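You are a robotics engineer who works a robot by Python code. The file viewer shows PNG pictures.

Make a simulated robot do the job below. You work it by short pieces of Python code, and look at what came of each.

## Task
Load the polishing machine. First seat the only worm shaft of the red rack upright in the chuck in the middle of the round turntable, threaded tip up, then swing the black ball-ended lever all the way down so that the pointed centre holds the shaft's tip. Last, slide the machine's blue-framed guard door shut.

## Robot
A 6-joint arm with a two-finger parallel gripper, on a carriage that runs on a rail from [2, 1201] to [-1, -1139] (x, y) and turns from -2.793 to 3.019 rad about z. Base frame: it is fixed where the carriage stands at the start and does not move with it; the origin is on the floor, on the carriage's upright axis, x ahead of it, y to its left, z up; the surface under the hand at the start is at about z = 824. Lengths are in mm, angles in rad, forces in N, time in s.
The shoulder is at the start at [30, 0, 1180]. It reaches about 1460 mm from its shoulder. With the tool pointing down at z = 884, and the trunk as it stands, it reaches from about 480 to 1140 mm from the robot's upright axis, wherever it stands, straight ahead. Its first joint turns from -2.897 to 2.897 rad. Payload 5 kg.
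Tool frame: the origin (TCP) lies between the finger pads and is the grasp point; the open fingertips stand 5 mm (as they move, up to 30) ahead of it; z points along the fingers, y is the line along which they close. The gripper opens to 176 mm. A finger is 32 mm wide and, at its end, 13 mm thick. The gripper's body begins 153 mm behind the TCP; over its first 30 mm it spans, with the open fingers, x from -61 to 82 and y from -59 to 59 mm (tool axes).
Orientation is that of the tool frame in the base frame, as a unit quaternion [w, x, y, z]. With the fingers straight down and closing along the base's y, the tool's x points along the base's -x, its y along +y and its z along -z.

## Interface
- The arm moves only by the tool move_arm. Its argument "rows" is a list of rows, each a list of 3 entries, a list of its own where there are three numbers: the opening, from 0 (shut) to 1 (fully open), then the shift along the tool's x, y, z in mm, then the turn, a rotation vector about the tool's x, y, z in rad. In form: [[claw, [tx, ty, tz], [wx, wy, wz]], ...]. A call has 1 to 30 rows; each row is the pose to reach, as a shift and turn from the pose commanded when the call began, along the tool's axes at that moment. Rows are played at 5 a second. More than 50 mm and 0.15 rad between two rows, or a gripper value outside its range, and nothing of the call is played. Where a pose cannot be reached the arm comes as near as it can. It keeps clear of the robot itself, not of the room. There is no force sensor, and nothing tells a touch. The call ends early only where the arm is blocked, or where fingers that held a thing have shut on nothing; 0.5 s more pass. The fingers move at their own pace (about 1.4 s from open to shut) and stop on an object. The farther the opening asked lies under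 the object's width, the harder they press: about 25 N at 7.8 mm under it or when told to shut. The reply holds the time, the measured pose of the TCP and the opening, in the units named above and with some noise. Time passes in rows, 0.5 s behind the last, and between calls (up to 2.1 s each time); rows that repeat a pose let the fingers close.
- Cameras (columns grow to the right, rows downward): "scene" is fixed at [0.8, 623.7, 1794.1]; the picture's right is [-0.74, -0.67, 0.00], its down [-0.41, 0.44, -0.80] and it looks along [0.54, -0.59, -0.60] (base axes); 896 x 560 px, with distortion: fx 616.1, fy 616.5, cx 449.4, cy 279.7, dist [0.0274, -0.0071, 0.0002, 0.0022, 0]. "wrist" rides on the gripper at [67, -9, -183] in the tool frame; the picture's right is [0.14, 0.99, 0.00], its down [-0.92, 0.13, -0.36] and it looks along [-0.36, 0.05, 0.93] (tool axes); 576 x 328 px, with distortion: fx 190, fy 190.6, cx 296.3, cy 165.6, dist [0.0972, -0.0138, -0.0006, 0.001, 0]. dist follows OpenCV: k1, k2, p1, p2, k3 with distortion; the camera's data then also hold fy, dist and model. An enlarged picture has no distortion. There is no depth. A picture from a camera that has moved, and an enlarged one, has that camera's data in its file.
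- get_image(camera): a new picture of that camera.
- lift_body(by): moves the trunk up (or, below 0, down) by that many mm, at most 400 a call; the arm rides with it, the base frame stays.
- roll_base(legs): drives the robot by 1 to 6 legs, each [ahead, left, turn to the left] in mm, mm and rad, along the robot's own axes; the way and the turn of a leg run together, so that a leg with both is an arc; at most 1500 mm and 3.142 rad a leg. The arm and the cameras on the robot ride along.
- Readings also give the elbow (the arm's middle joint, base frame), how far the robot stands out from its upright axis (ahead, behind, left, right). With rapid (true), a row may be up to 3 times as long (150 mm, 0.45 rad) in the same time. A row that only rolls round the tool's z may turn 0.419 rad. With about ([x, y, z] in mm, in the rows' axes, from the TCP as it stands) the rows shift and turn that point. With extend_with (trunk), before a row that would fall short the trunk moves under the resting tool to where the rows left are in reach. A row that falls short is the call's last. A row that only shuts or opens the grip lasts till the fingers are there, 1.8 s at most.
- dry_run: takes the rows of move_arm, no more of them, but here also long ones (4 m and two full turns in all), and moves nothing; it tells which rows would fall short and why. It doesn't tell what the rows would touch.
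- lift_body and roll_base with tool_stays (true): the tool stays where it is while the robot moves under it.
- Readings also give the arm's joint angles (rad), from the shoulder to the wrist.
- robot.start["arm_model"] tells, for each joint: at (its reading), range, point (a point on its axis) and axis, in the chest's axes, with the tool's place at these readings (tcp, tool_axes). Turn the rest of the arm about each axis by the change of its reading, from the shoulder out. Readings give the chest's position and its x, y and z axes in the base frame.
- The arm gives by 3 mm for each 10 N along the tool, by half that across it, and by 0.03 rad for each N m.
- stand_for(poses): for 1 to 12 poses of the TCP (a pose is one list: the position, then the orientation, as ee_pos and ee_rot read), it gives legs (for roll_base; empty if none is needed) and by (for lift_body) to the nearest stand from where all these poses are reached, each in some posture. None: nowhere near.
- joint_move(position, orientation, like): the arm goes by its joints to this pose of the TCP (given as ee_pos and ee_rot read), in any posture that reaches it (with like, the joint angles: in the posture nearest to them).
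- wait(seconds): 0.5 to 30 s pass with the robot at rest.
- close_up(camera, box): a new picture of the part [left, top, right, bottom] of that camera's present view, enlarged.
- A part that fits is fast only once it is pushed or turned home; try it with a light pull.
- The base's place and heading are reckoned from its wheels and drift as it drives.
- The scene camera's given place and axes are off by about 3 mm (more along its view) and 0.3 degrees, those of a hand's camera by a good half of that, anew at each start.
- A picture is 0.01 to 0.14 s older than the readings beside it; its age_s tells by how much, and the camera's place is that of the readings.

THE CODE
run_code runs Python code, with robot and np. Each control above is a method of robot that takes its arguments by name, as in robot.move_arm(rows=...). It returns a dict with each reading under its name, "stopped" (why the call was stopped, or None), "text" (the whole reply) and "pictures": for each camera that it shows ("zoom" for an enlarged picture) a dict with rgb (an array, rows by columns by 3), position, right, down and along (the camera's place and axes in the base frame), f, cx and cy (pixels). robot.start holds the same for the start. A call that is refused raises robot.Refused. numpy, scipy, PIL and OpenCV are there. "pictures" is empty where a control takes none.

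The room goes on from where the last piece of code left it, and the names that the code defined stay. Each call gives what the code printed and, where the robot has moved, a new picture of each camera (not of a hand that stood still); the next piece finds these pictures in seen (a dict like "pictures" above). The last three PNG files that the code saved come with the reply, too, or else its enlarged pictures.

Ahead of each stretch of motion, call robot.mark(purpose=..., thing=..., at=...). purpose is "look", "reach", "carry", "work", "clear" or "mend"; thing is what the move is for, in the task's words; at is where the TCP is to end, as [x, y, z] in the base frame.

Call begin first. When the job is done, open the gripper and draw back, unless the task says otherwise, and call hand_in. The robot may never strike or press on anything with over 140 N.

Request:
begin()

```text
The code runs in /workdir/runs/start0.
t: 0.0
ee_pos: [588.9, 37.8, 1164.8]
ee_rot: [0.0, 0.0, 1.0, 0.0]
finger_gap: 176.0
joint angles: [-0.068, 0.241, 0.0, 2.121, 0.0, 0.78, 0.068]
elbow: [227.1, 13.3, 1798.9]
trunk travel left (down, up): [-147.0, 203.0]
robot x, y, heading: [3.3, 1.8, 0.0]
stands out: [651.0, 247.0, 1431.0, 1370.0]
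chest position: [0.0, -0.8, 1180.6]
chest axes: [[1.0, 0.0, 0.0], [0.0, 1.0, 0.0], [0.0, 0.0, 1.0]]
at 0 s; pictures: scene, wrist
```

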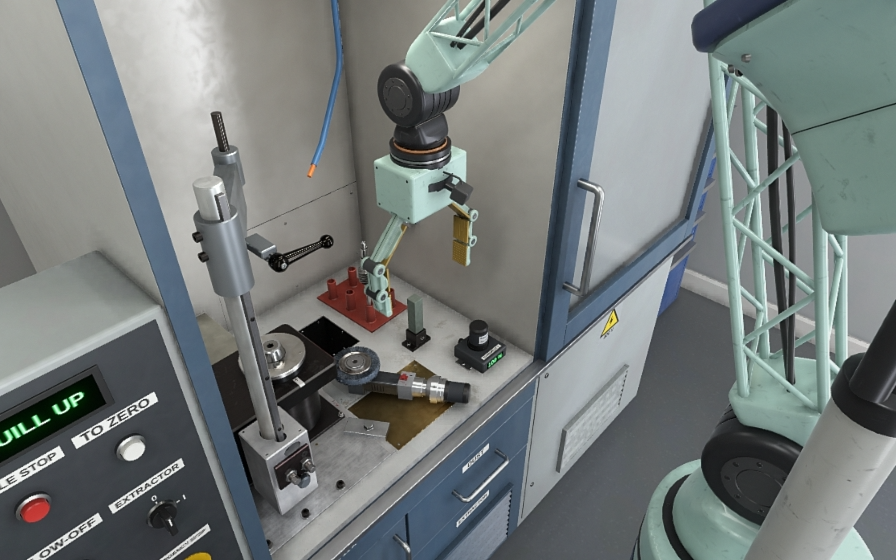

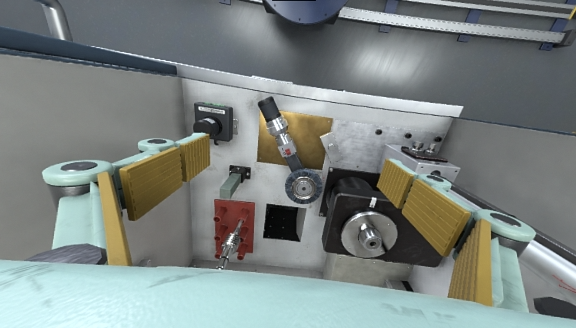

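```python
print(robot.start.keys())
print(robot.start['arm_model'])
for k,v in robot.start['pictures'].items():
    print(k,{a:b for a,b in v.items() if a!='rgb'})
from PIL import Image
def cu(cam,box,name):
    r=robot.close_up(camera=cam,box=box)
    p=r['pictures']['zoom']
    Image.fromarray(p['rgb']).save(name+'.png')
    print(name,p['rgb'].shape,{a:b for a,b in p.items() if a!='rgb'})
    return p
z1=cu('scene',[300,220,460,340],'z1')
z2=cu('scene',[170,100,370,310],'z2')
z3=cu('scene',[200,290,400,450],'z3')
```

```text
dict_keys(['stopped', 'text', 't', 'ee_pos', 'ee_rot', 'finger_gap', 'joint angles', 'elbow', 'trunk travel left (down, up)', 'robot x, y, heading', 'stands out', 'chest position', 'chest axes', 'pictures', 'arm_model'])
{'at': [-0.06807, 0.24033, 0.0, 2.1211, 0.0, 0.77999, 0.06807], 'range': [[-2.86234, 2.86234], [-1.46608, 2.05949], [0.0, 0.0], [0.03491, 2.56563], [-2.86234, 2.86234], [-2.00713, 2.00713], [-3.00197, 3.00197]], 'point': [[30.0, 0.0, -178.0], [30.0, 0.0, 0.0], [76.3, 3.2, 189.3], [227.9, 13.5, 620.2], [365.5, 22.9, 544.8], [589.9, 38.2, 317.4], [589.9, 38.2, 247.4]], 'axis': [[0.0, 0.0, -1.0], [-0.068, 0.9977, 0.0], [0.0, 0.0, 0.0], [-0.068, 0.9977, 0.0], [0.7017, 0.0478, -0.7109], [-0.068, 0.9977, 0.0], [0.0001, 0.0, -1.0]], 'slides': [False, False, False, False, False, False, False], 'tcp': [589.9, 38.2, -15.5], 'tool_axes': [[-1.0, 0.0, -0.0001], [0.0, 1.0, 0.0], [0.0001, 0.0, -1.0]]}
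scene {'position': array([8.0000e-01, 6.2370e+02, 1.7941e+03]), 'right': array([-0.7385, -0.6743,  0.    ]), 'down': array([-0.4057,  0.4443, -0.7988]), 'along': array([ 0.5386, -0.5899, -0.6017]), 'f': 616.1, 'cx': 449.4, 'cy': 279.7, 'fy': 616.5, 'dist': array([ 0.0274, -0.0071,  0.0002,  0.0022,  0.    ]), 'model': 'radial', 'age_s': 0.069}
wrist {'position': array([ 523.8,   29.3, 1348. ]), 'right': array([-0.1374,  0.9905, -0.0014]), 'down': array([0.9238, 0.1286, 0.3608]), 'along': array([ 0.3575,  0.0483, -0.9327]), 'f': 190.0, 'cx': 296.3, 'cy': 165.6, 'fy': 190.6, 'dist': array([ 0.0972, -0.0138, -0.0006,  0.001 ,  0.    ]), 'model': 'radial', 'age_s': 0.037}
z1 (563, 896, 3) {'position': array([8.0000e-01, 6.2370e+02, 1.7941e+03]), 'right': array([-0.7385, -0.6743,  0.    ]), 'down': array([-0.4057,  0.4443, -0.7988]), 'along': array([ 0.5386, -0.5899, -0.6017]), 'f': 2893.3, 'cx': 773.9, 'cy': 280.2, 'age_s': 0.069}
z2 (563, 896, 3) {'position': array([8.0000e-01, 6.2370e+02, 1.7941e+03]), 'right': array([-0.7385, -0.6743,  0.    ]), 'down': array([-0.4057,  0.4443, -0.7988]), 'along': array([ 0.5386, -0.5899, -0.6017]), 'f': 1656.3, 'cx': 929.3, 'cy': 481.7, 'age_s': 0.069}
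z3 (563, 896, 3) {'position': array([8.0000e-01, 6.2370e+02, 1.7941e+03]), 'right': array([-0.7385, -0.6743,  0.    ]), 'down': array([-0.4057,  0.4443, -0.7988]), 'along': array([ 0.5386, -0.5899, -0.6017]), 'f': 2174.3, 'cx': 974.5, 'cy': -36.3, 'age_s': 0.069}
at 0 s; pictures: z1.png, z2.png, z3.png
```

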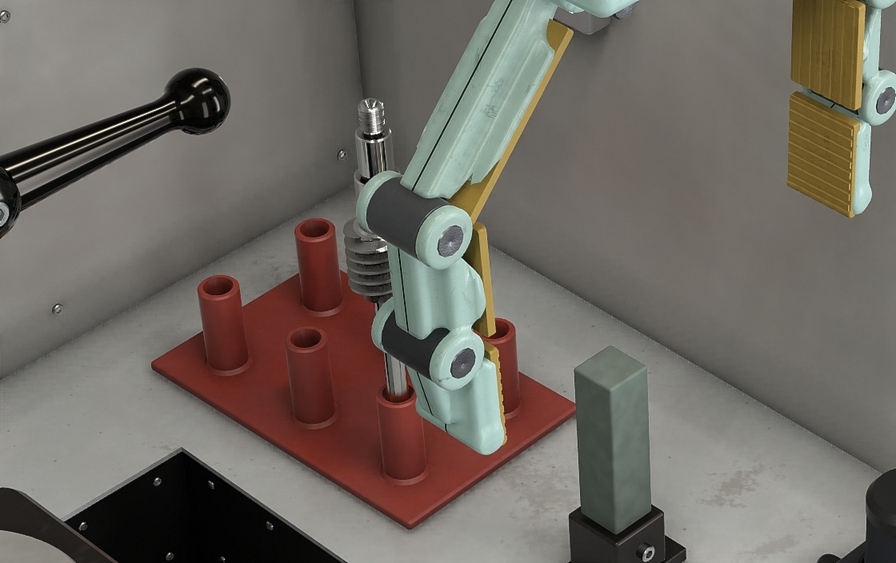

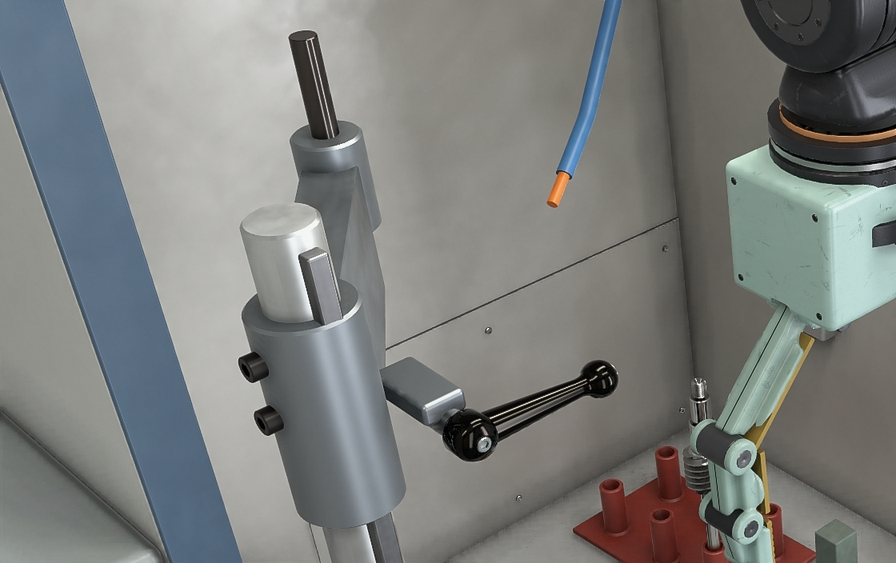

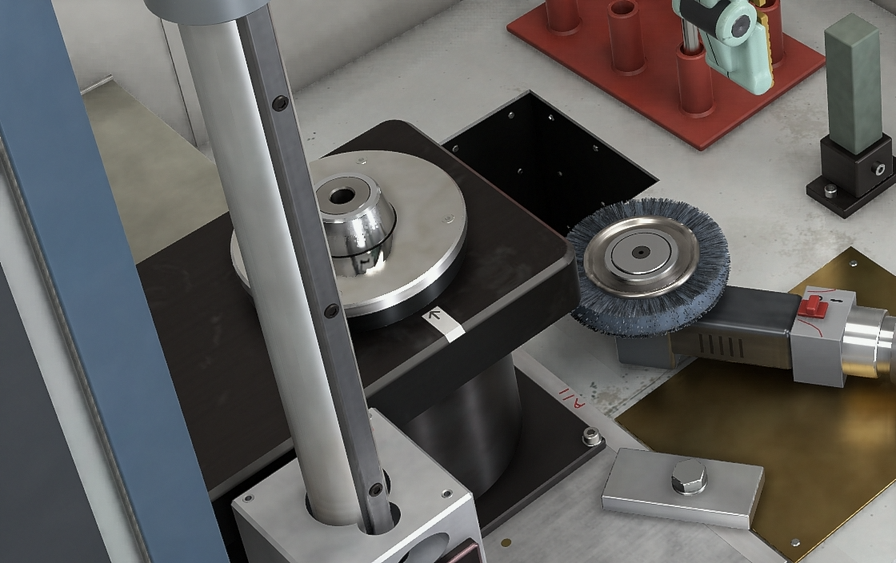

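```python
w1=cu('wrist',[190,190,290,280],'w1')
w2=cu('wrist',[320,190,420,270],'w2')
w3=cu('wrist',[376,140,576,328],'w3')
```

```text
w1 (326, 576, 3) {'position': array([ 523.8,   29.3, 1348. ]), 'right': array([-0.1374,  0.9905, -0.0014]), 'down': array([0.9238, 0.1286, 0.3608]), 'along': array([ 0.3575,  0.0483, -0.9327]), 'f': 713.0, 'cx': 493.6, 'cy': -89.1, 'age_s': 0.037}
w2 (326, 576, 3) {'position': array([ 523.8,   29.3, 1348. ]), 'right': array([-0.1374,  0.9905, -0.0014]), 'down': array([0.9238, 0.1286, 0.3608]), 'along': array([ 0.3575,  0.0483, -0.9327]), 'f': 796.7, 'cx': -9.9, 'cy': -98.6, 'age_s': 0.037}
w3 (326, 576, 3) {'position': array([ 523.8,   29.3, 1348. ]), 'right': array([-0.1374,  0.9905, -0.0014]), 'down': array([0.9238, 0.1286, 0.3608]), 'along': array([ 0.3575,  0.0483, -0.9327]), 'f': 351.1, 'cx': 68.8, 'cy': 46.1, 'age_s': 0.037}
at 0 s; pictures: w1.png, w2.png, w3.png
```

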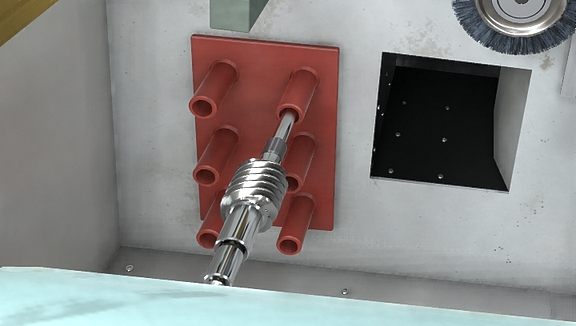

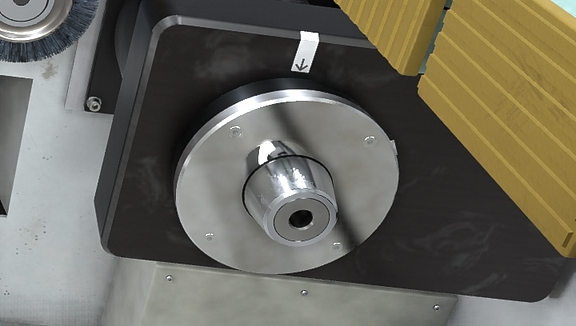

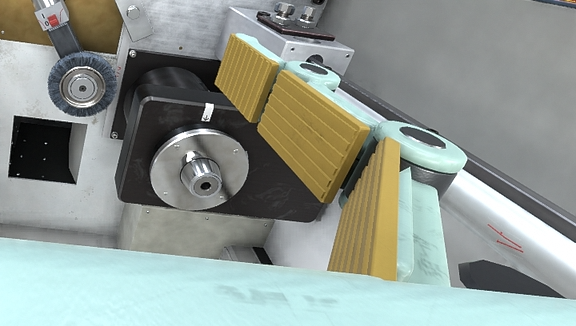

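```python
import cv2
from scipy.spatial.transform import Rotation as R
np.set_printoptions(precision=3,suppress=True)
def ray(p,u,v):
    if 'dist' in p and p.get('dist') is not None:
        K=np.array([[p['f'],0,p['cx']],[0,p.get('fy',p['f']),p['cy']],[0,0,1]])
        x,y=cv2.undistortPoints(np.array([[[u,v]]],float),K,np.array(p['dist'],float))[0,0]
    else:
        x=(u-p['cx'])/p['f'];y=(v-p['cy'])/p['f']
    d=np.array(p['along'])+x*np.array(p['right'])+y*np.array(p['down'])
    return np.array(p['position'],float),d/np.linalg.norm(d)
def tri(*obs):
    A=np.zeros((3,3));b=np.zeros(3);rs=[]
    for p,u,v in obs:
        o,d=ray(p,u,v);M=np.eye(3)-np.outer(d,d);A+=M;b+=M@o;rs.append((o,M))
    X=np.linalg.solve(A,b)
    return X,[round(float(np.linalg.norm(M@(X-o))),2) for o,M in rs]
def onplane(p,u,v,ax,val):
    o,d=ray(p,u,v);return o+d*(val-o[ax])/d[ax]
def proj(p,X):
    X=np.array(X,float)-p['position']
    c=np.array([X@p['right'],X@p['down'],X@p['along']])
    if 'dist' in p:
        K=np.array([[p['f'],0,p['cx']],[0,p.get('fy',p['f']),p['cy']],[0,0,1]])
        return cv2.projectPoints(c[None],np.zeros(3),np.zeros(3),K,np.array(p['dist'],float))[0][0,0]
    return np.array([p['cx']+p['f']*c[0]/c[2],p['cy']+p['f']*c[1]/c[2]])
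S0=robot.start['pictures']['scene'];W0=robot.start['pictures']['wrist']
print('chuck',tri((z3,342,195),(w2,301,218)))
print('tube shaft',tri((z1,397,393),(w1,291,113)))
print('tube mid',tri((z1,307,338),(w1,290,181)))
print('tube far',tri((z1,219,286),(w1,289,245)))
print('tube near right',tri((z1,495,327),(w1,203,107)))
print('plate corner',tri((z1,411,524),(w1,339,48)))
print('plate corner2',tri((z1,152,364),(w1,333,230)))
print('hole corner',tri((z3,530,91),(w1,371,177)))
print('hole corner',tri((z3,659,180),(w1,382,53)))
print('brush',tri((z3,641,252),(w3,82,88)))
print('tip',tri((z1,371,103),(w1,213,290)))
a=cu('scene',[340,230,400,330],'a')
b=cu('scene',[230,220,350,290],'b')
c=cu('scene',[520,150,720,370],'c')
```

```text
chuck (array([ 803.734,  232.116, 1018.138]), [0.22, 0.22])
tube shaft (array([903.523, -83.816, 870.287]), [0.65, 0.65])
tube mid (array([971.82 , -82.159, 870.777]), [0.11, 0.11])
tube far (array([1042.254,  -80.588,  870.227]), [0.67, 0.67])
tube near right (array([ 906.693, -154.059,  870.717]), [0.28, 0.28])
plate corner (array([869.441, -57.281, 820.406]), [0.25, 0.25])
plate corner2 (array([1072.451,  -51.124,  818.958]), [1.15, 1.15])
hole corner (array([1008.183,  -20.307,  814.261]), [0.94, 0.94])
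hole corner (array([873.223, -21.244, 813.17 ]), [0.48, 0.48])
brush (array([759.517,  80.808, 895.687]), [0.52, 0.52])
tip (array([ 899.861,  -83.897, 1043.895]), [3.32, 3.32])
a (563, 896, 3) {'position': array([   0.8,  623.7, 1794.1]), 'right': array([-0.739, -0.674,  0.   ]), 'down': array([-0.406,  0.444, -0.799]), 'along': array([ 0.539, -0.59 , -0.602]), 'f': 3473.4, 'cx': 895.7, 'cy': 279.9, 'age_s': 0.069}
b (563, 896, 3) {'position': array([   0.8,  623.7, 1794.1]), 'right': array([-0.739, -0.674,  0.   ]), 'down': array([-0.406,  0.444, -0.799]), 'along': array([ 0.539, -0.59 , -0.602]), 'f': 4609.1, 'cx': 1639.7, 'cy': 466.4, 'age_s': 0.069}
c (563, 896, 3) {'position': array([   0.8,  623.7, 1794.1]), 'right': array([-0.739, -0.674,  0.   ]), 'down': array([-0.406,  0.444, -0.799]), 'along': array([ 0.539, -0.59 , -0.602]), 'f': 1580.7, 'cx': 13.2, 'cy': 331.8, 'age_s': 0.069}
at 0 s; pictures: a.png, b.png, c.png
```

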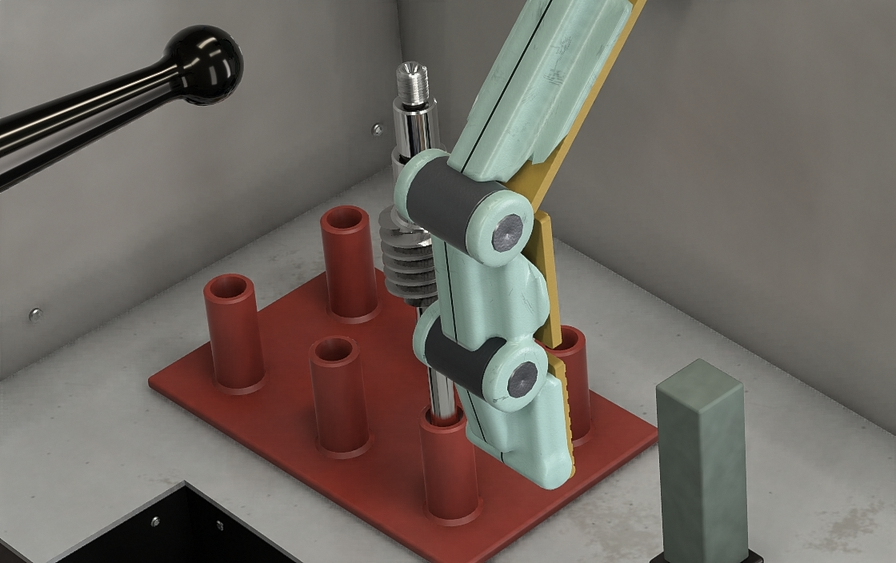

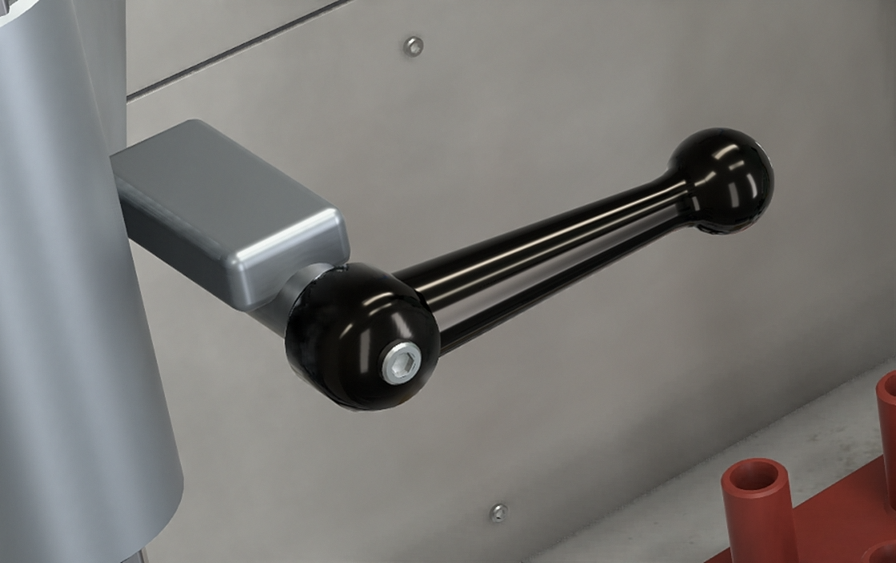

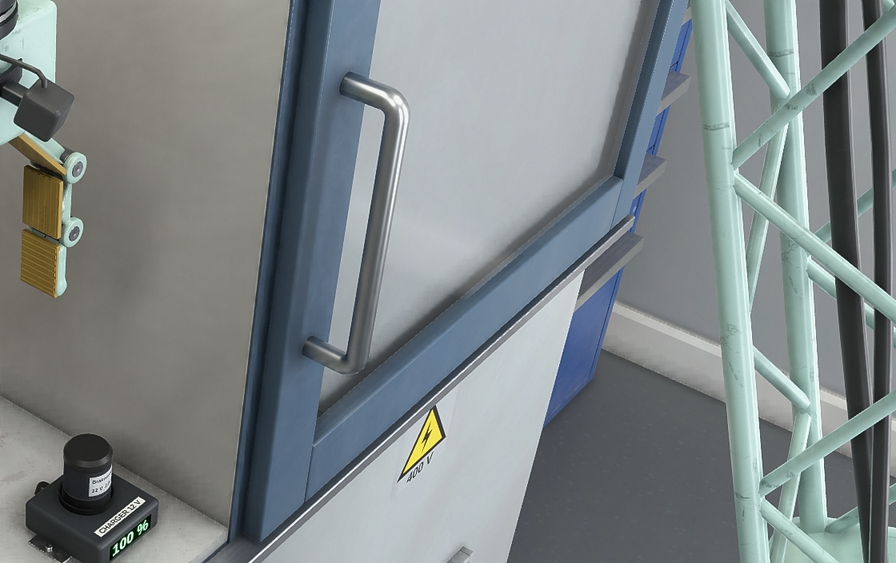

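```python
w4=cu('wrist',[0,0,200,114],'w4')
w5=cu('wrist',[360,90,500,190],'w5')
z4=cu('scene',[200,400,400,560],'z4')
```

```text
w4 (326, 576, 3) {'position': array([ 523.8,   29.3, 1348. ]), 'right': array([-0.137,  0.991, -0.001]), 'down': array([0.924, 0.129, 0.361]), 'along': array([ 0.357,  0.048, -0.933]), 'f': 572.1, 'cx': 816.5, 'cy': 462.2, 'age_s': 0.037}
w5 (326, 576, 3) {'position': array([ 523.8,   29.3, 1348. ]), 'right': array([-0.137,  0.991, -0.001]), 'down': array([0.924, 0.129, 0.361]), 'along': array([ 0.357,  0.048, -0.933]), 'f': 636.0, 'cx': -130.0, 'cy': 245.9, 'age_s': 0.037}
z4 (563, 896, 3) {'position': array([   0.8,  623.7, 1794.1]), 'right': array([-0.739, -0.674,  0.   ]), 'down': array([-0.406,  0.444, -0.799]), 'along': array([ 0.539, -0.59 , -0.602]), 'f': 2184.2, 'cx': 976.5, 'cy': -424.7, 'age_s': 0.069}
at 0 s; pictures: w4.png, w5.png, z4.png
```

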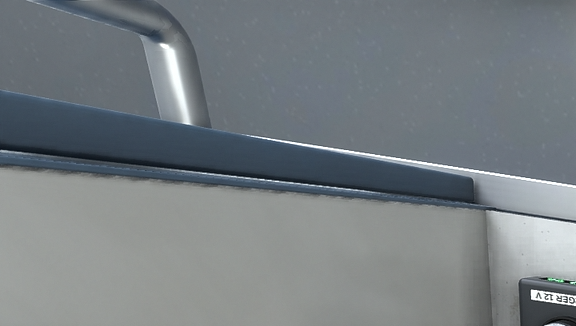

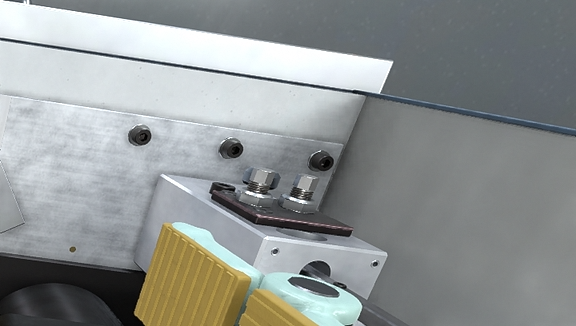

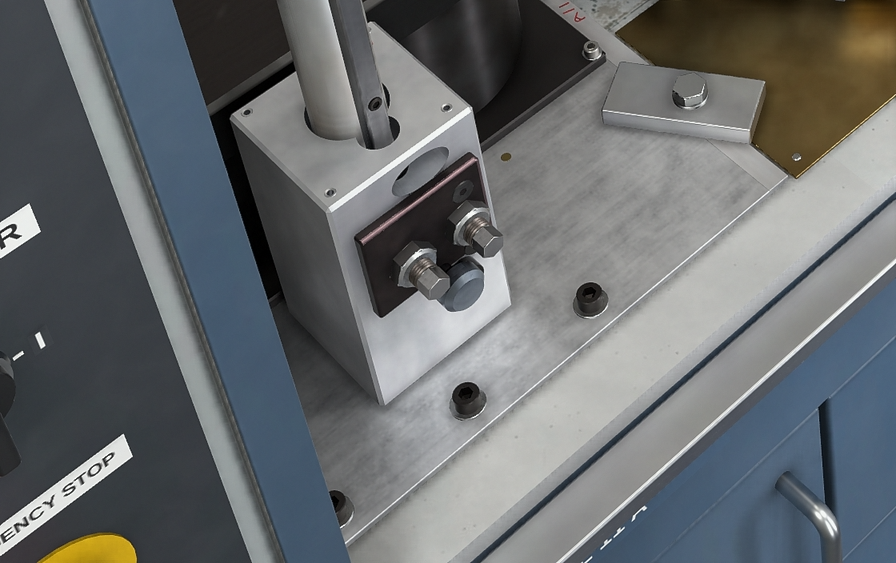

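```python
print('bolt1',tri((z4,590,292),(w5,140,136)))
print('bolt2',tri((z4,466,392),(w5,233,150)))
print('block screw R',tri((z4,447,107),(w5,275,251)))
print('block screw L',tri((z4,330,192),(w5,375,264)))
print('block bottom R',tri((z4,511,302),(w5,162,174)))
zt=815
for nm,p,u,v in [('sill left end inner',w5,365,95),('sill outer left',w5,393,61),('sill right inner',w4,487,209),('door bottom corner',w4,473,178),('door bottom corner b',w4,474,203),('back right corner',w1,118,247),('scene right inner',c,228,541),('door bot',c,262,543),('door bot',c,244,537),('back wall',z1,0,378),('back wall',z1,340,186),('right wall',z1,500,248),('right wall',z1,880,475)]:
    print(nm,onplane(p,u,v,2,zt))
print('door corner',tri((c,262,543),(w4,473,178)))
print('door corner',tri((c,244,537),(w4,474,203)))
print('handle upper',tri((c,396,104),(w4,160,22)))
print('handle lower',tri((c,350,362),(w4,160,22)))
# column
print('column base',onplane(z4,340,108,2,977))
# quill heights
for z in range(1200,1520,20): print(z,proj(z2,[803.7,232.1,z]))
for z in range(860,1080,10): print(z,proj(a,[903.5,-83.8,z]),proj(w1,[903.5,-83.8,z]))
```

```text
bolt1 (array([597.048, 261.495, 831.766]), [1.04, 1.04])
bolt2 (array([597.225, 339.416, 833.182]), [0.67, 0.67])
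block screw R (array([633.545, 298.24 , 980.006]), [0.06, 0.06])
block screw L (array([633.124, 363.124, 980.239]), [0.06, 0.06])
block bottom R (array([625.822, 290.897, 826.922]), [0.45, 0.45])
sill left end inner [540.206 441.677 815.   ]
sill outer left [511.455 452.843 815.   ]
sill right inner [ 537.365 -253.462  815.   ]
door bottom corner [ 514.726 -263.466  815.   ]
door bottom corner b [ 534.123 -264.102  815.   ]
back right corner [1129.181 -259.531  815.   ]
scene right inner [ 533.039 -238.185  815.   ]
door bot [ 509.617 -256.224  815.   ]
door bot [ 525.614 -251.689  815.   ]
back wall [1125.852    9.299  815.   ]
back wall [1127.637 -232.182  815.   ]
right wall [1013.29  -253.331  815.   ]
right wall [ 724.06  -249.693  815.   ]
door corner (array([ 515.272, -268.398,  803.338]), [1.48, 1.48])
door corner (array([ 535.794, -272.784,  794.636]), [2.57, 2.57])
handle upper (array([ 465.765, -175.14 , 1239.102]), [76.68, 76.68])
handle lower (array([ 471.065, -291.537, 1018.227]), [2.24, 2.24])
column base [672.584 331.292 977.   ]
1200 [395.727 440.886]
1220 [389.363 414.171]
1240 [382.844 386.811]
1260 [376.167 358.782]
1280 [369.324 330.06 ]
1300 [362.31  300.619]
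1320 [355.118 270.43 ]
1340 [347.741 239.466]
1360 [340.173 207.696]
1380 [332.404 175.088]
1400 [324.428 141.608]
1420 [316.236 107.222]
1440 [307.819  71.892]
1460 [299.168  35.577]
1480 [290.272  -1.762]
1500 [281.122 -40.171]
860 [446.411 435.349] [294.459 105.948]
870 [444.559 416.98 ] [291.217 113.571]
880 [442.692 398.46 ] [287.869 121.445]
890 [440.809 379.785] [284.409 129.582]
900 [438.91  360.955] [280.831 137.996]
910 [436.995 341.967] [277.13  146.702]
920 [435.065 322.819] [273.298 155.714]
930 [433.118 303.509] [269.328 165.05 ]
940 [431.154 284.035] [265.214 174.726]
950 [429.174 264.395] [260.946 184.763]
960 [427.176 244.587] [256.517 195.18 ]
970 [425.162 224.609] [251.916 205.999]
980 [423.13  204.458] [247.135 217.244]
990 [421.08  184.132] [242.161 228.942]
1000 [419.013 163.629] [236.983 241.119]
1010 [416.927 142.947] [231.589 253.806]
1020 [414.824 122.083] [225.963 267.035]
1030 [412.701 101.035] [220.092 280.843]
1040 [410.56  79.8 ] [213.959 295.268]
1050 [408.4    58.376] [207.545 310.351]
1060 [406.22  36.76] [200.832 326.14 ]
1070 [404.021  14.951] [193.797 342.685]
at 0 s; pictures: none, as the robot has not moved
```

```python
w6=cu('wrist',[180,85,340,210],'w6')
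z5=cu('scene',[330,280,530,420],'z5')
z6=cu('scene',[340,120,500,325],'z6')
M=robot.start['arm_model']
def fk(q,chest=np.array([0,-0.8,1180.6]),Rc=np.eye(3),allp=False):
    T=np.eye(4);pts=[]
    for i in range(7):
        ax=np.array(M['axis'][i]);p=np.array(M['point'][i])
        pts.append(chest+Rc@(T[:3,:3]@p+T[:3,3]))
        if np.linalg.norm(ax)<0.5: continue
        r=R.from_rotvec(ax/np.linalg.norm(ax)*(q[i]-M['at'][i])).as_matrix()
        A=np.eye(4);A[:3,:3]=r;A[:3,3]=p-r@p
        T=T@A
    P=chest+Rc@(T[:3,:3]@np.array(M['tcp'])+T[:3,3])
    Rt=Rc@T[:3,:3]@np.array(M['tool_axes']).T
    return (P,Rt,pts) if allp else (P,Rt)
from scipy.optimize import least_squares
idx=[0,1,3,4,5,6]
def ik(P,Rt,q0,chest=np.array([0,-0.8,1180.6]),Rc=np.eye(3)):
    def f(x):
        q=np.zeros(7);q[idx]=x
        p,r=fk(q,chest,Rc)
        return np.r_[p-P,300*R.from_matrix(r@Rt.T).as_rotvec()]
    s=least_squares(f,np.array(q0)[idx])
    q=np.zeros(7);q[idx]=s.x
    ok=all(M['range'][i][0]<=q[i]<=M['range'][i][1] for i in idx)
    return q,ok,round(float(np.linalg.norm(s.fun)),2)
Rdown=np.diag([-1.,1,-1])
def ori(head,pitch,roll=0):
    # heading deg, pitch below horizontal deg, camera underneath at roll 0
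    return R.from_euler('z',head,degrees=True).as_matrix()@R.from_euler('y',-(90-pitch),degrees=True).as_matrix()@Rdown@R.from_euler('z',roll,degrees=True).as_matrix()
qg=[0,0.7,0,2.3,0,-1.2,0]
for P,h,p in [([903.5,-84,950],-15,10),([830,-64,963],-15,10),([903.5,-84,1020],-15,10),([804,232,1155],15,10),([804,232,1105],15,10),([800,90,1155],15,10),([800,90,1155],30,10)]:
    print(P,h,p,ik(np.array(P),ori(h,p),qg))
```

```text
w6 (326, 576, 3) {'position': array([ 523.8,   29.3, 1348. ]), 'right': array([-0.137,  0.991, -0.001]), 'down': array([0.924, 0.129, 0.361]), 'along': array([ 0.357,  0.048, -0.933]), 'f': 505.6, 'cx': 380.2, 'cy': 209.4, 'age_s': 0.037}
z5 (563, 896, 3) {'position': array([   0.8,  623.7, 1794.1]), 'right': array([-0.739, -0.674,  0.   ]), 'down': array([-0.406,  0.444, -0.799]), 'along': array([ 0.539, -0.59 , -0.602]), 'f': 2483.5, 'cx': 526.4, 'cy': -1.4, 'age_s': 0.069}
z6 (563, 896, 3) {'position': array([   0.8,  623.7, 1794.1]), 'right': array([-0.739, -0.674,  0.   ]), 'down': array([-0.406,  0.444, -0.799]), 'along': array([ 0.539, -0.59 , -0.602]), 'f': 1695.8, 'cx': 528.9, 'cy': 438.5, 'age_s': 0.069}
[903.5, -84, 950] -15 10 (array([-0.003,  1.024,  0.   ,  2.258,  0.261, -1.532,  0.037]), True, 0.0)
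[830, -64, 963] -15 10 (array([-0.045,  1.016,  0.   ,  2.417,  0.303, -1.674,  0.087]), True, 0.0)
[903.5, -84, 1020] -15 10 (array([-0.003,  0.898,  0.   ,  2.295,  0.263, -1.446,  0.014]), True, 0.0)
[804, 232, 1155] 15 10 (array([-0.313,  0.625,  0.   ,  2.476,  0.051, -1.356, -0.002]), True, 0.0)
[804, 232, 1105] 15 10 (array([-0.313,  0.729,  0.   ,  2.477,  0.051, -1.461,  0.003]), True, 0.0)
[800, 90, 1155] 15 10 (array([-0.013,  0.619,  0.   ,  2.533, -0.248, -1.406, -0.003]), True, 0.0)
[800, 90, 1155] 30 10 (array([ 0.149,  0.628,  0.   ,  2.453, -0.681, -1.349,  0.039]), True, 0.0)
at 0 s; pictures: w6.png, z5.png, z6.png
```

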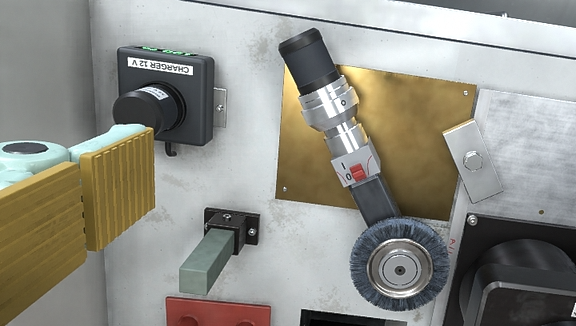

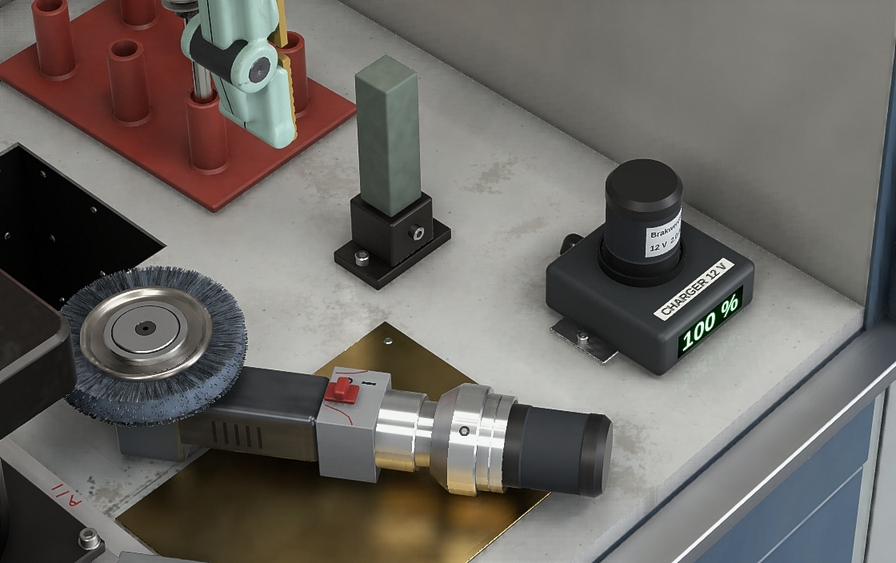

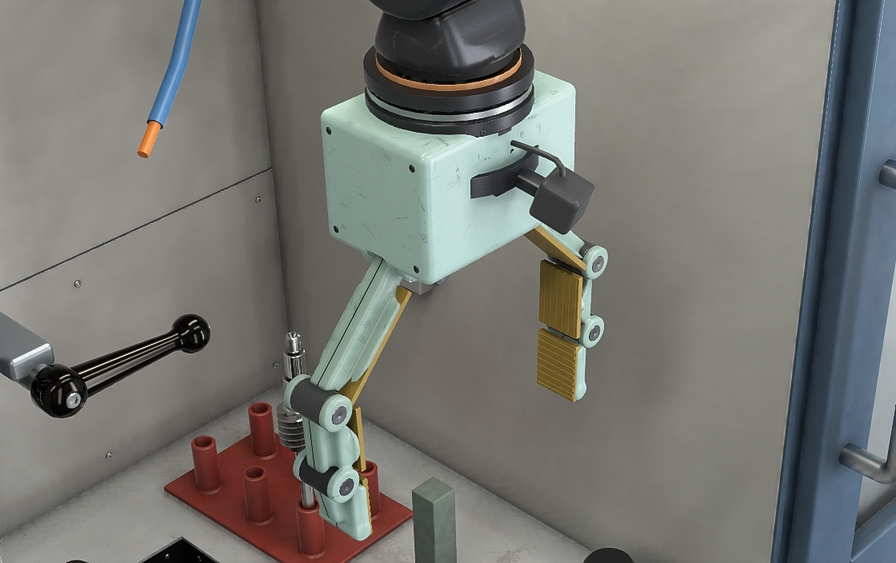

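```python
print('stone top',tri((z5,386,74),(w6,193,281)))
print('stone corner',tri((z5,385,93),(w6,207,273)))
print('switch',tri((z5,343,385),(w6,359,172)))
print('battery',tri((z5,645,181),(w6,135,111)))
print('grinder ring',tri((z5,464,431),(w6,343,103)))
# gripper body corners: on face y=37.8+59
for uv in [(322,112),(420,150),(330,240),(428,285)]:
    print(onplane(z6,*uv,1,37.8+59)-[588.9,37.8,1164.8])
for uv in [(340,412),(346,486),(597,262),(594,332),(365,538),(578,400)]:
    print('finger',onplane(z6,*uv,0,588.9-17)-[588.9,37.8,1164.8])
# black table
print('black table',tri((z3,575,250),(w2,155,22)), tri((z3,398,121),(w2,108,252)))
for z in range(1300,1520,20): print(z,proj(z2,[672.6,331.3,z]))
```

```text
stone top (array([ 772.528, -108.522,  942.779]), [0.73, 0.73])
stone corner (array([761.699, -96.143, 943.079]), [0.12, 0.12])
switch (array([669.392,  28.437, 877.06 ]), [0.91, 0.91])
battery (array([ 632.376, -167.487,  910.89 ]), [3.2, 3.2])
grinder ring (array([606.5  ,   5.412, 870.681]), [0.91, 0.91])
[ 39.743  59.    231.439]
[-33.373  59.    234.833]
[ 41.676  59.    153.535]
[-35.062  59.    156.521]
finger [-17.    110.838  92.788]
finger [-17.    110.934  42.026]
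finger [ -17.    -101.305   91.988]
finger [ -17.    -100.288   41.352]
finger [-17.    100.063  -2.592]
finger [-17.    -86.181  -3.785]
black table (array([726.686, 147.34 , 967.773]), [0.08, 0.08]) (array([882.244, 150.791, 972.186]), [1.88, 1.88])
1300 [333.876 466.214]
1320 [325.133 433.701]
1340 [316.13  400.218]
1360 [306.854 365.723]
1380 [297.294 330.168]
1400 [287.435 293.504]
1420 [277.264 255.677]
1440 [266.765 216.633]
1460 [255.922 176.311]
1480 [244.719 134.647]
1500 [233.137  91.573]
at 0 s; pictures: none, as the robot has not moved
```

```python
from scipy.spatial.transform import Slerp
from scipy.interpolate import PchipInterpolator
def q2R(q): return R.from_quat([q[1],q[2],q[3],q[0]]).as_matrix()
def R2q(m):
    q=R.from_matrix(m).as_quat();return [q[3],q[0],q[1],q[2]]
cmd={'P':np.array(robot.start['ee_pos'],float),'R':q2R(robot.start['ee_rot'])}
def torows(poses,c=None):
    c=c or cmd
    return [[float(g),(c['R'].T@(np.array(P)-c['P'])).tolist(),R.from_matrix(c['R'].T@Rm).as_rotvec().tolist()] for P,Rm,g in poses]
def show(r):
    for k in ['stopped','t','ee_pos','ee_rot','finger_gap','joint angles','elbow','chest position','robot x, y, heading']:
        print(k,r.get(k))
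def go(poses,**kw):
    global last
    r=robot.move_arm(rows=torows(poses),**kw);last=r
    if r['stopped']:
        print(r['text']);cmd['P']=np.array(r['ee_pos'],float);cmd['R']=q2R(r['ee_rot'])
    else:
        cmd['P']=np.array(poses[-1][0],float);cmd['R']=poses[-1][1];show(r)
        print('err',np.array(r['ee_pos'])-cmd['P'],R.from_matrix(q2R(r['ee_rot'])@cmd['R'].T).as_rotvec())
    return r
def steps(poses):
    Ps=[cmd['P']]+[p[0] for p in poses];Rs=[cmd['R']]+[p[1] for p in poses]
    return max(np.linalg.norm(np.array(a)-b) for a,b in zip(Ps[1:],Ps)),max(R.from_matrix(a@b.T).magnitude() for a,b in zip(Rs[1:],Rs))
def path(keys):
    # keys: (row, x,y,z, head,pitch,roll, gap_mm)
    K=np.array(keys,float);f=PchipInterpolator(K[:,0],K[:,1:])
    out=[]
    for i in range(1,int(K[-1,0])+1):
        v=f(i);out.append((v[:3],ori(*v[3:6]),min(1,max(0,v[6]/176))))
    return out
ch=np.array([0,-0.8,1180.6-120])
print(R.from_matrix(ori(3.9,90,3.9)@cmd['R'].T).magnitude())
keys=[(0,588.9,37.8,1044.8,3.9,90,3.9,176),(9,715,22,1020,1.8,42,0,80),(16,795,-40,992,-22,13,0,66)]
pp=path(keys);q=np.array(M['at'])
for P,Rm,g in pp:
    q,ok,e=ik(P,Rm,q,ch);pts=fk(q,ch,allp=True)[2]
    print(P.round(),q,ok,pts[3].round(),pts[5].round())
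```

```text
0.0
[ 604.   38. 1043.] [-0.067  0.219  0.     2.165  0.     0.654  0.055] True [ 215.   12. 1685.] [ 570.   35. 1374.]
[ 619.   37. 1040.] [-0.063  0.205  0.     2.209  0.001  0.524  0.042] True [ 206.   10. 1687.] [ 552.   32. 1366.]
[ 634.   36. 1038.] [-0.06   0.196  0.     2.253  0.003  0.39   0.028] True [ 200.    9. 1689.] [ 535.   29. 1356.]
[ 648.   34. 1035.] [-0.055  0.194  0.     2.297  0.008  0.251  0.012] True [ 199.    9. 1689.] [ 519.   26. 1342.]
[ 662.   32. 1032.] [-0.051  0.199  0.     2.341  0.024  0.109 -0.012] True [ 203.    8. 1688.] [ 505.   23. 1326.]
[ 676.   30. 1029.] [-0.046  0.212  0.     2.383 -0.078 -0.036  0.083] True [ 211.    8. 1686.] [ 493.   21. 1307.]
[ 689.   28. 1026.] [-0.042  0.233  0.     2.423 -0.013 -0.184  0.014] True [ 223.    7. 1682.] [ 483.   18. 1287.]
[ 702.   25. 1023.] [-0.038  0.261  0.     2.459 -0.002 -0.334  0.003] True [ 241.    7. 1677.] [ 474.   16. 1266.]
[ 715.   22. 1020.] [-0.034  0.297  0.     2.491  0.004 -0.484 -0.002] True [ 263.    7. 1669.] [ 468.   14. 1243.]
[ 727.   18. 1017.] [-0.035  0.339  0.     2.519  0.03  -0.635 -0.01 ] True [ 289.    8. 1658.] [ 463.   14. 1219.]
[ 739.   12. 1013.] [-0.045  0.389  0.     2.541  0.083 -0.783 -0.021] True [ 317.   12. 1645.] [ 460.   18. 1194.]
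[ 751.    3. 1009.] [-0.063  0.443  0.     2.555  0.155 -0.928 -0.025] True [ 349.   19. 1628.] [ 460.   26. 1169.]
[ 763.   -6. 1005.] [-0.088  0.501  0.     2.559  0.242 -1.063 -0.021] True [ 380.   30. 1609.] [ 463.   37. 1143.]
[ 774.  -17. 1001.] [-0.118  0.561  0.     2.551  0.341 -1.184 -0.011] True [ 411.   44. 1587.] [ 470.   51. 1118.]
[785. -28. 996.] [-0.148  0.62   0.     2.53   0.447 -1.287  0.004] True [ 440.   60. 1563.] [ 480.   66. 1092.]
[795. -40. 992.] [-0.175  0.677  0.     2.497  0.556 -1.372  0.018] True [ 465.   76. 1539.] [ 494.   82. 1067.]
at 0 s; pictures: none, as the robot has not moved
```

```python
robot.mark(purpose='reach',thing='worm shaft',at=[805,-44,990])
r=robot.lift_body(by=-120);show(r)
cmd['P']=np.array(r['ee_pos'],float)
P0=cmd['P']
keys=[(0,*P0,3.9,90,3.9,176),(9,727,22,1020,1.8,42,0,80),(16,805,-44,990,-22,13,0,66)]
pp=path(keys);print(steps(pp))
d=robot.dry_run(rows=torows(pp));print(d)
```

```text
stopped None
t 2.0
ee_pos [591.7, 38.1, 1044.8]
ee_rot [0.0, 0.0, 1.0, 0.0]
finger_gap 176.0
joint angles [-0.07, 0.239, 0.0, 2.121, 0.0, 0.782, 0.07]
elbow [226.3, 12.9, 1680.2]
chest position [1.0, -0.6, 1058.2]
robot x, y, heading [3.3, 1.8, 0.0]
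(np.float64(17.1115323432015), 0.10546455757555324)
{'stopped': None, 'text': 'every row is in reach', 'every row is in reach': '', 'pictures': {}}
at 2 s; pictures: scene, wrist
```

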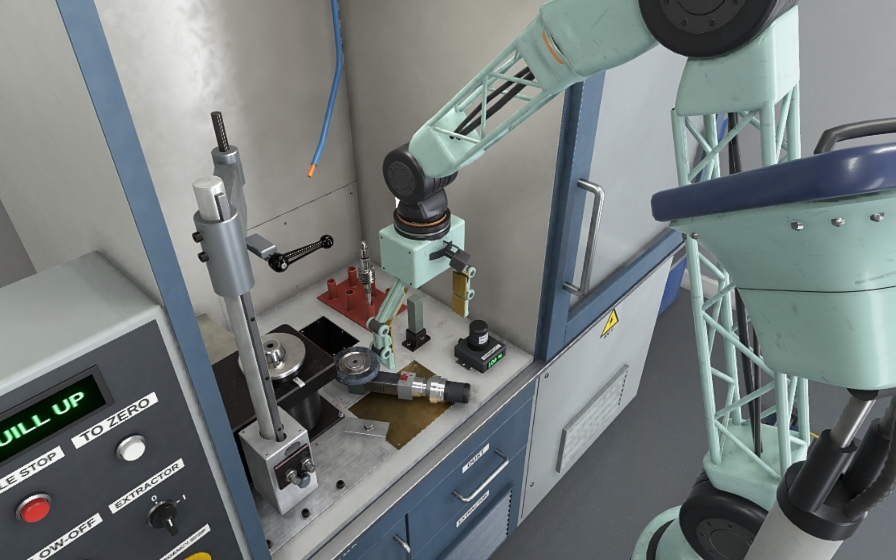

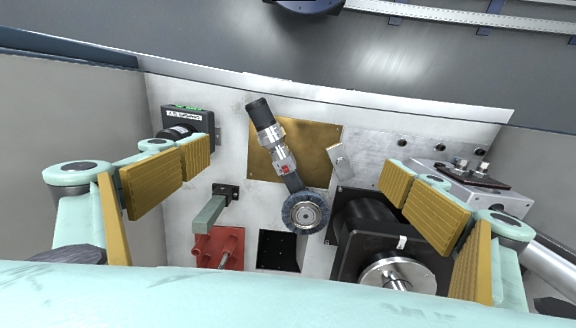

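```python
a2=cu('scene',[340,230,400,323],'a2')
r=go(pp)
```

```text
a2 (563, 896, 3) {'position': array([   0.8,  623.7, 1794.1]), 'right': array([-0.739, -0.674,  0.   ]), 'down': array([-0.406,  0.444, -0.799]), 'along': array([ 0.539, -0.59 , -0.602]), 'f': 3733.8, 'cx': 929.3, 'cy': 300.9, 'age_s': 0.094}
stopped None
t 5.9
ee_pos [803.6, -44.0, 989.9]
ee_rot [0.61, 0.148, 0.769, -0.118]
finger_gap 67.6
joint angles [-0.159, 0.679, 0.0, 2.482, 0.539, -1.358, 0.009]
elbow [468.3, 70.9, 1537.0]
chest position [0.8, -0.6, 1058.2]
robot x, y, heading [3.3, 1.8, 0.0]
err [-1.4  0.  -0.1] [0.    0.003 0.003]
at 6 s; pictures: scene, wrist, a2.png
```

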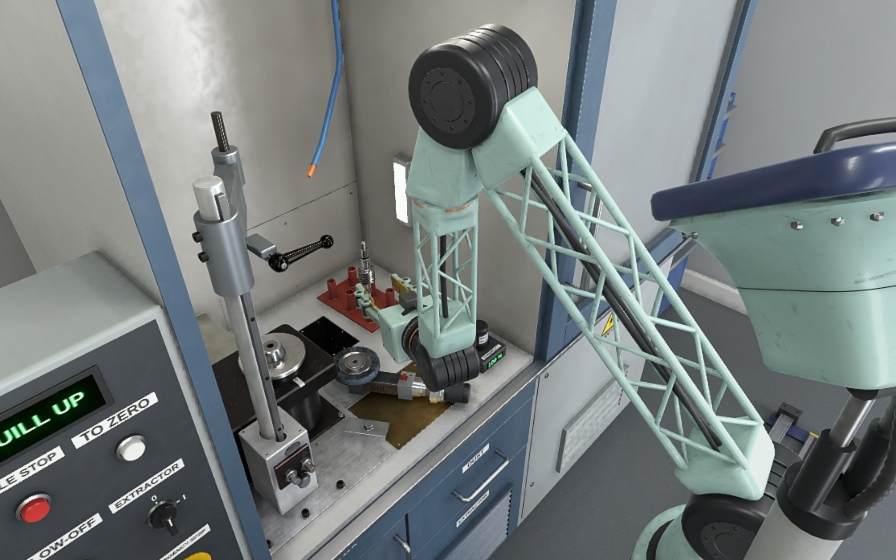

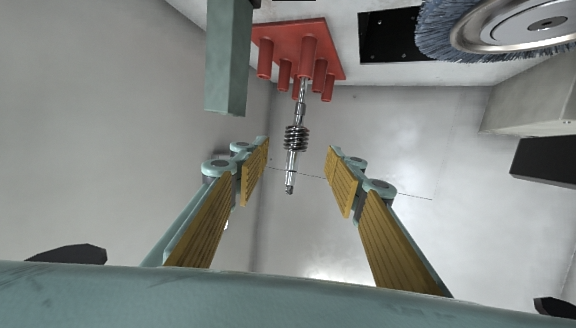

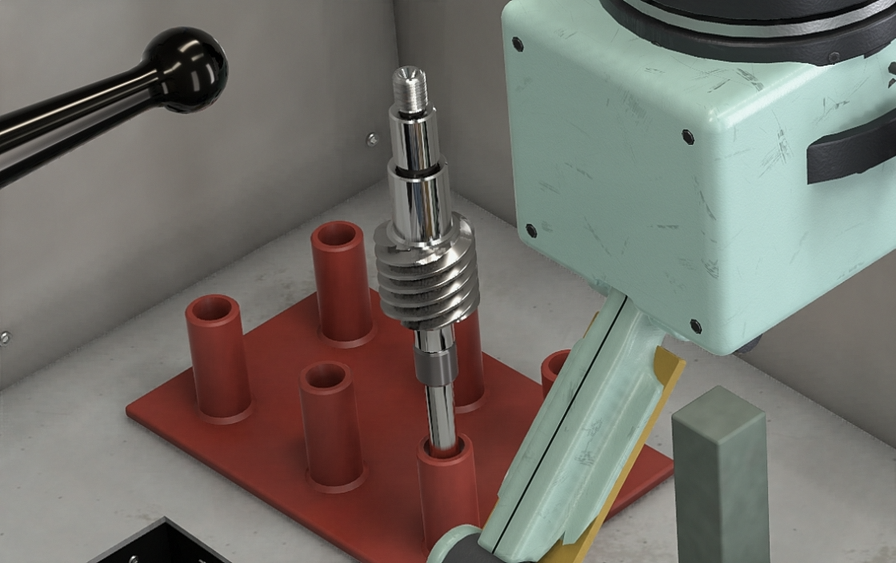

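```python
W1=seen['wrist']
w7=cu('wrist',[260,120,340,200],'w7')
w8=cu('wrist',[260,30,340,130],'w8')
z7=cu('scene',[340,240,460,370],'z7')
```

```text
w7 (326, 576, 3) {'position': array([618.5,  17.6, 966.9]), 'right': array([ 0.34 ,  0.931, -0.135]), 'down': array([-0.086,  0.174,  0.981]), 'along': array([ 0.936, -0.322,  0.139]), 'f': 781.4, 'cx': 273.0, 'cy': 185.8, 'age_s': 0.055}
w8 (326, 576, 3) {'position': array([618.5,  17.6, 966.9]), 'right': array([ 0.34 ,  0.931, -0.135]), 'down': array([-0.086,  0.174,  0.981]), 'along': array([ 0.936, -0.322,  0.139]), 'f': 657.1, 'cx': 275.3, 'cy': 447.8, 'age_s': 0.055}
z7 (563, 896, 3) {'position': array([   0.8,  623.7, 1794.1]), 'right': array([-0.739, -0.674,  0.   ]), 'down': array([-0.406,  0.444, -0.799]), 'along': array([ 0.539, -0.59 , -0.602]), 'f': 2671.9, 'cx': 662.3, 'cy': 171.9, 'age_s': 0.053}
at 6 s; pictures: w7.png, w8.png, z7.png
```

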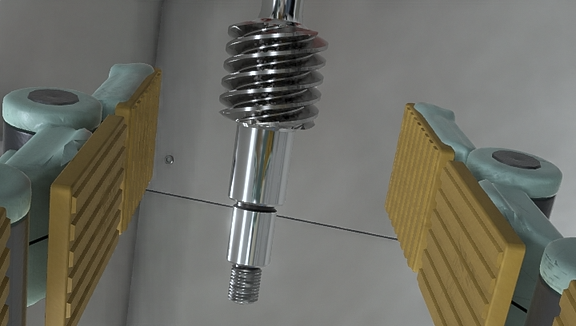

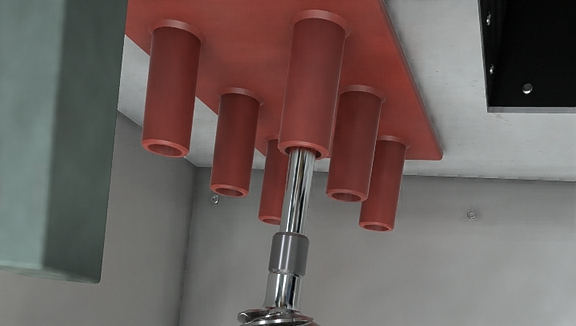

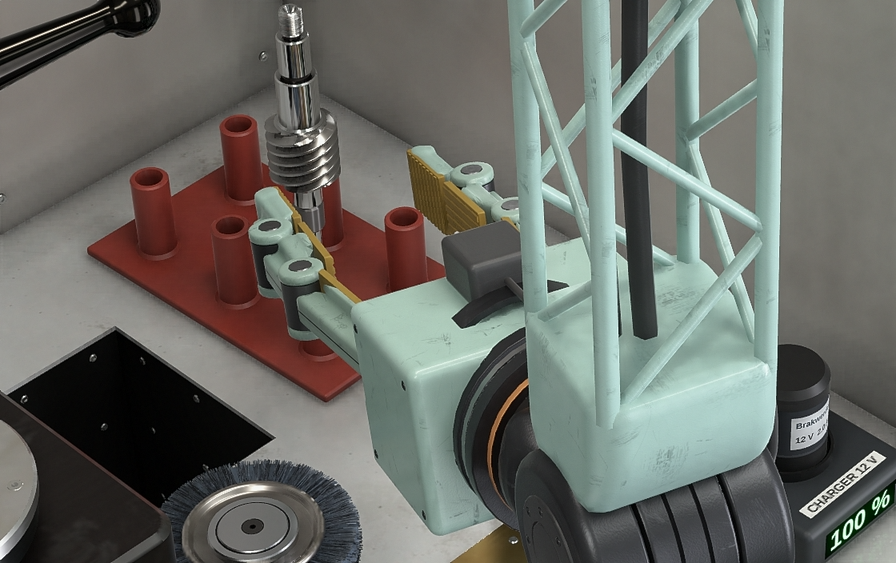

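```python
def plane(p,a,b):
    o,d1=ray(p,*a);_,d2=ray(p,*b);n=np.cross(d1,d2);n/=np.linalg.norm(n);return o,n
def hit(p,u,v,pl):
    o,d=ray(p,u,v);return o+d*((pl[0]-o)@pl[1])/(d@pl[1])
pl=plane(a2,(408.5,76),(443,445))
for nm,p,u,v in [('tip',w7,242,302),('thread base',w7,247,264),('step',w7,254.5,203),('worm top',w7,266,124),('worm bot',w7,279,28),('collar top',w8,286.5,272),('collar bot',w8,291.5,237),('tube top',w8,302.5,150)]:
    X=hit(p,u,v,pl);print(nm,X,(X-p['position'])@p['along']/p['f'])
print('tube top',tri((a2,445,446),(w8,303.5,150),(w1,291,113)),tri((a2,445,446),(w8,303.5,150)))
print('tube mid',tri((a2,325,376),(w8,346,195),(w1,290,181)))
print('tip',tri((a2,408.5,74),(w7,242,302)))
```

```text
tip [ 908.292  -88.503 1059.413] 0.4075043436403773
thread base [ 908.681  -88.694 1043.514] 0.405214669411353
step [ 909.821  -89.411 1018.496] 0.4024165768622306
worm top [909.506 -88.928 986.376] 0.3961146112954717
worm bot [910.079 -89.104 948.656] 0.3901494822511997
collar top [910.015 -88.909 929.013] 0.45960029567555777
collar bot [909.961 -88.751 913.332] 0.45612143532097055
tube top [911.427 -89.629 874.88 ] 0.4504894145049348
tube top (array([896.822, -81.755, 878.223]), [2.63, 2.39, 0.44]) (array([897.083, -81.661, 878.232]), [2.5, 2.5])
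tube mid (array([965.502, -79.833, 878.086]), [3.21, 2.73, 0.85])
tip (array([ 893.037,  -79.953, 1053.237]), [2.94, 2.94])
at 6 s; pictures: none, as the robot has not moved
```

```python
print('tube top',tri((w8,303.5,150),(w1,291,113)))
print('tube mid',tri((w8,346,195),(w1,290,181)))
print('tube far',tri((w8,376,226.5),(w1,289,245)))
print('tube r',tri((w8,165,148),(w1,203,107)))
print('tube r2',tri((w8,229.5,190),(w1,206,176)))
def up(p,name,box=None,s=3):
    im=Image.fromarray(p['rgb'])
    if box: im=im.crop(box)
    im.resize((im.width*s,im.height*s),Image.BICUBIC).save(name+'.png')
up(w1,'u1',(170,20,400,290),4)
up(w8,'u2',(120,0,560,326),3)
w9=cu('wrist',[340,0,576,134],'w9')
```

```text
tube top (array([894.466, -82.197, 880.325]), [0.73, 0.73])
tube mid (array([962.179, -80.408, 880.686]), [0.59, 0.59])
tube far (array([1031.42 ,  -78.556,  881.01 ]), [0.38, 0.38])
tube r (array([ 898.222, -151.148,  880.169]), [0.87, 0.87])
tube r2 (array([ 966.971, -149.192,  880.085]), [0.67, 0.67])
w9 (326, 576, 3) {'position': array([618.5,  17.6, 966.9]), 'right': array([ 0.34 ,  0.931, -0.135]), 'down': array([-0.086,  0.174,  0.981]), 'along': array([ 0.936, -0.322,  0.139]), 'f': 487.1, 'cx': -81.7, 'cy': 397.4, 'age_s': 0.055}
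at 6 s; pictures: u1.png, u2.png, w9.png
```

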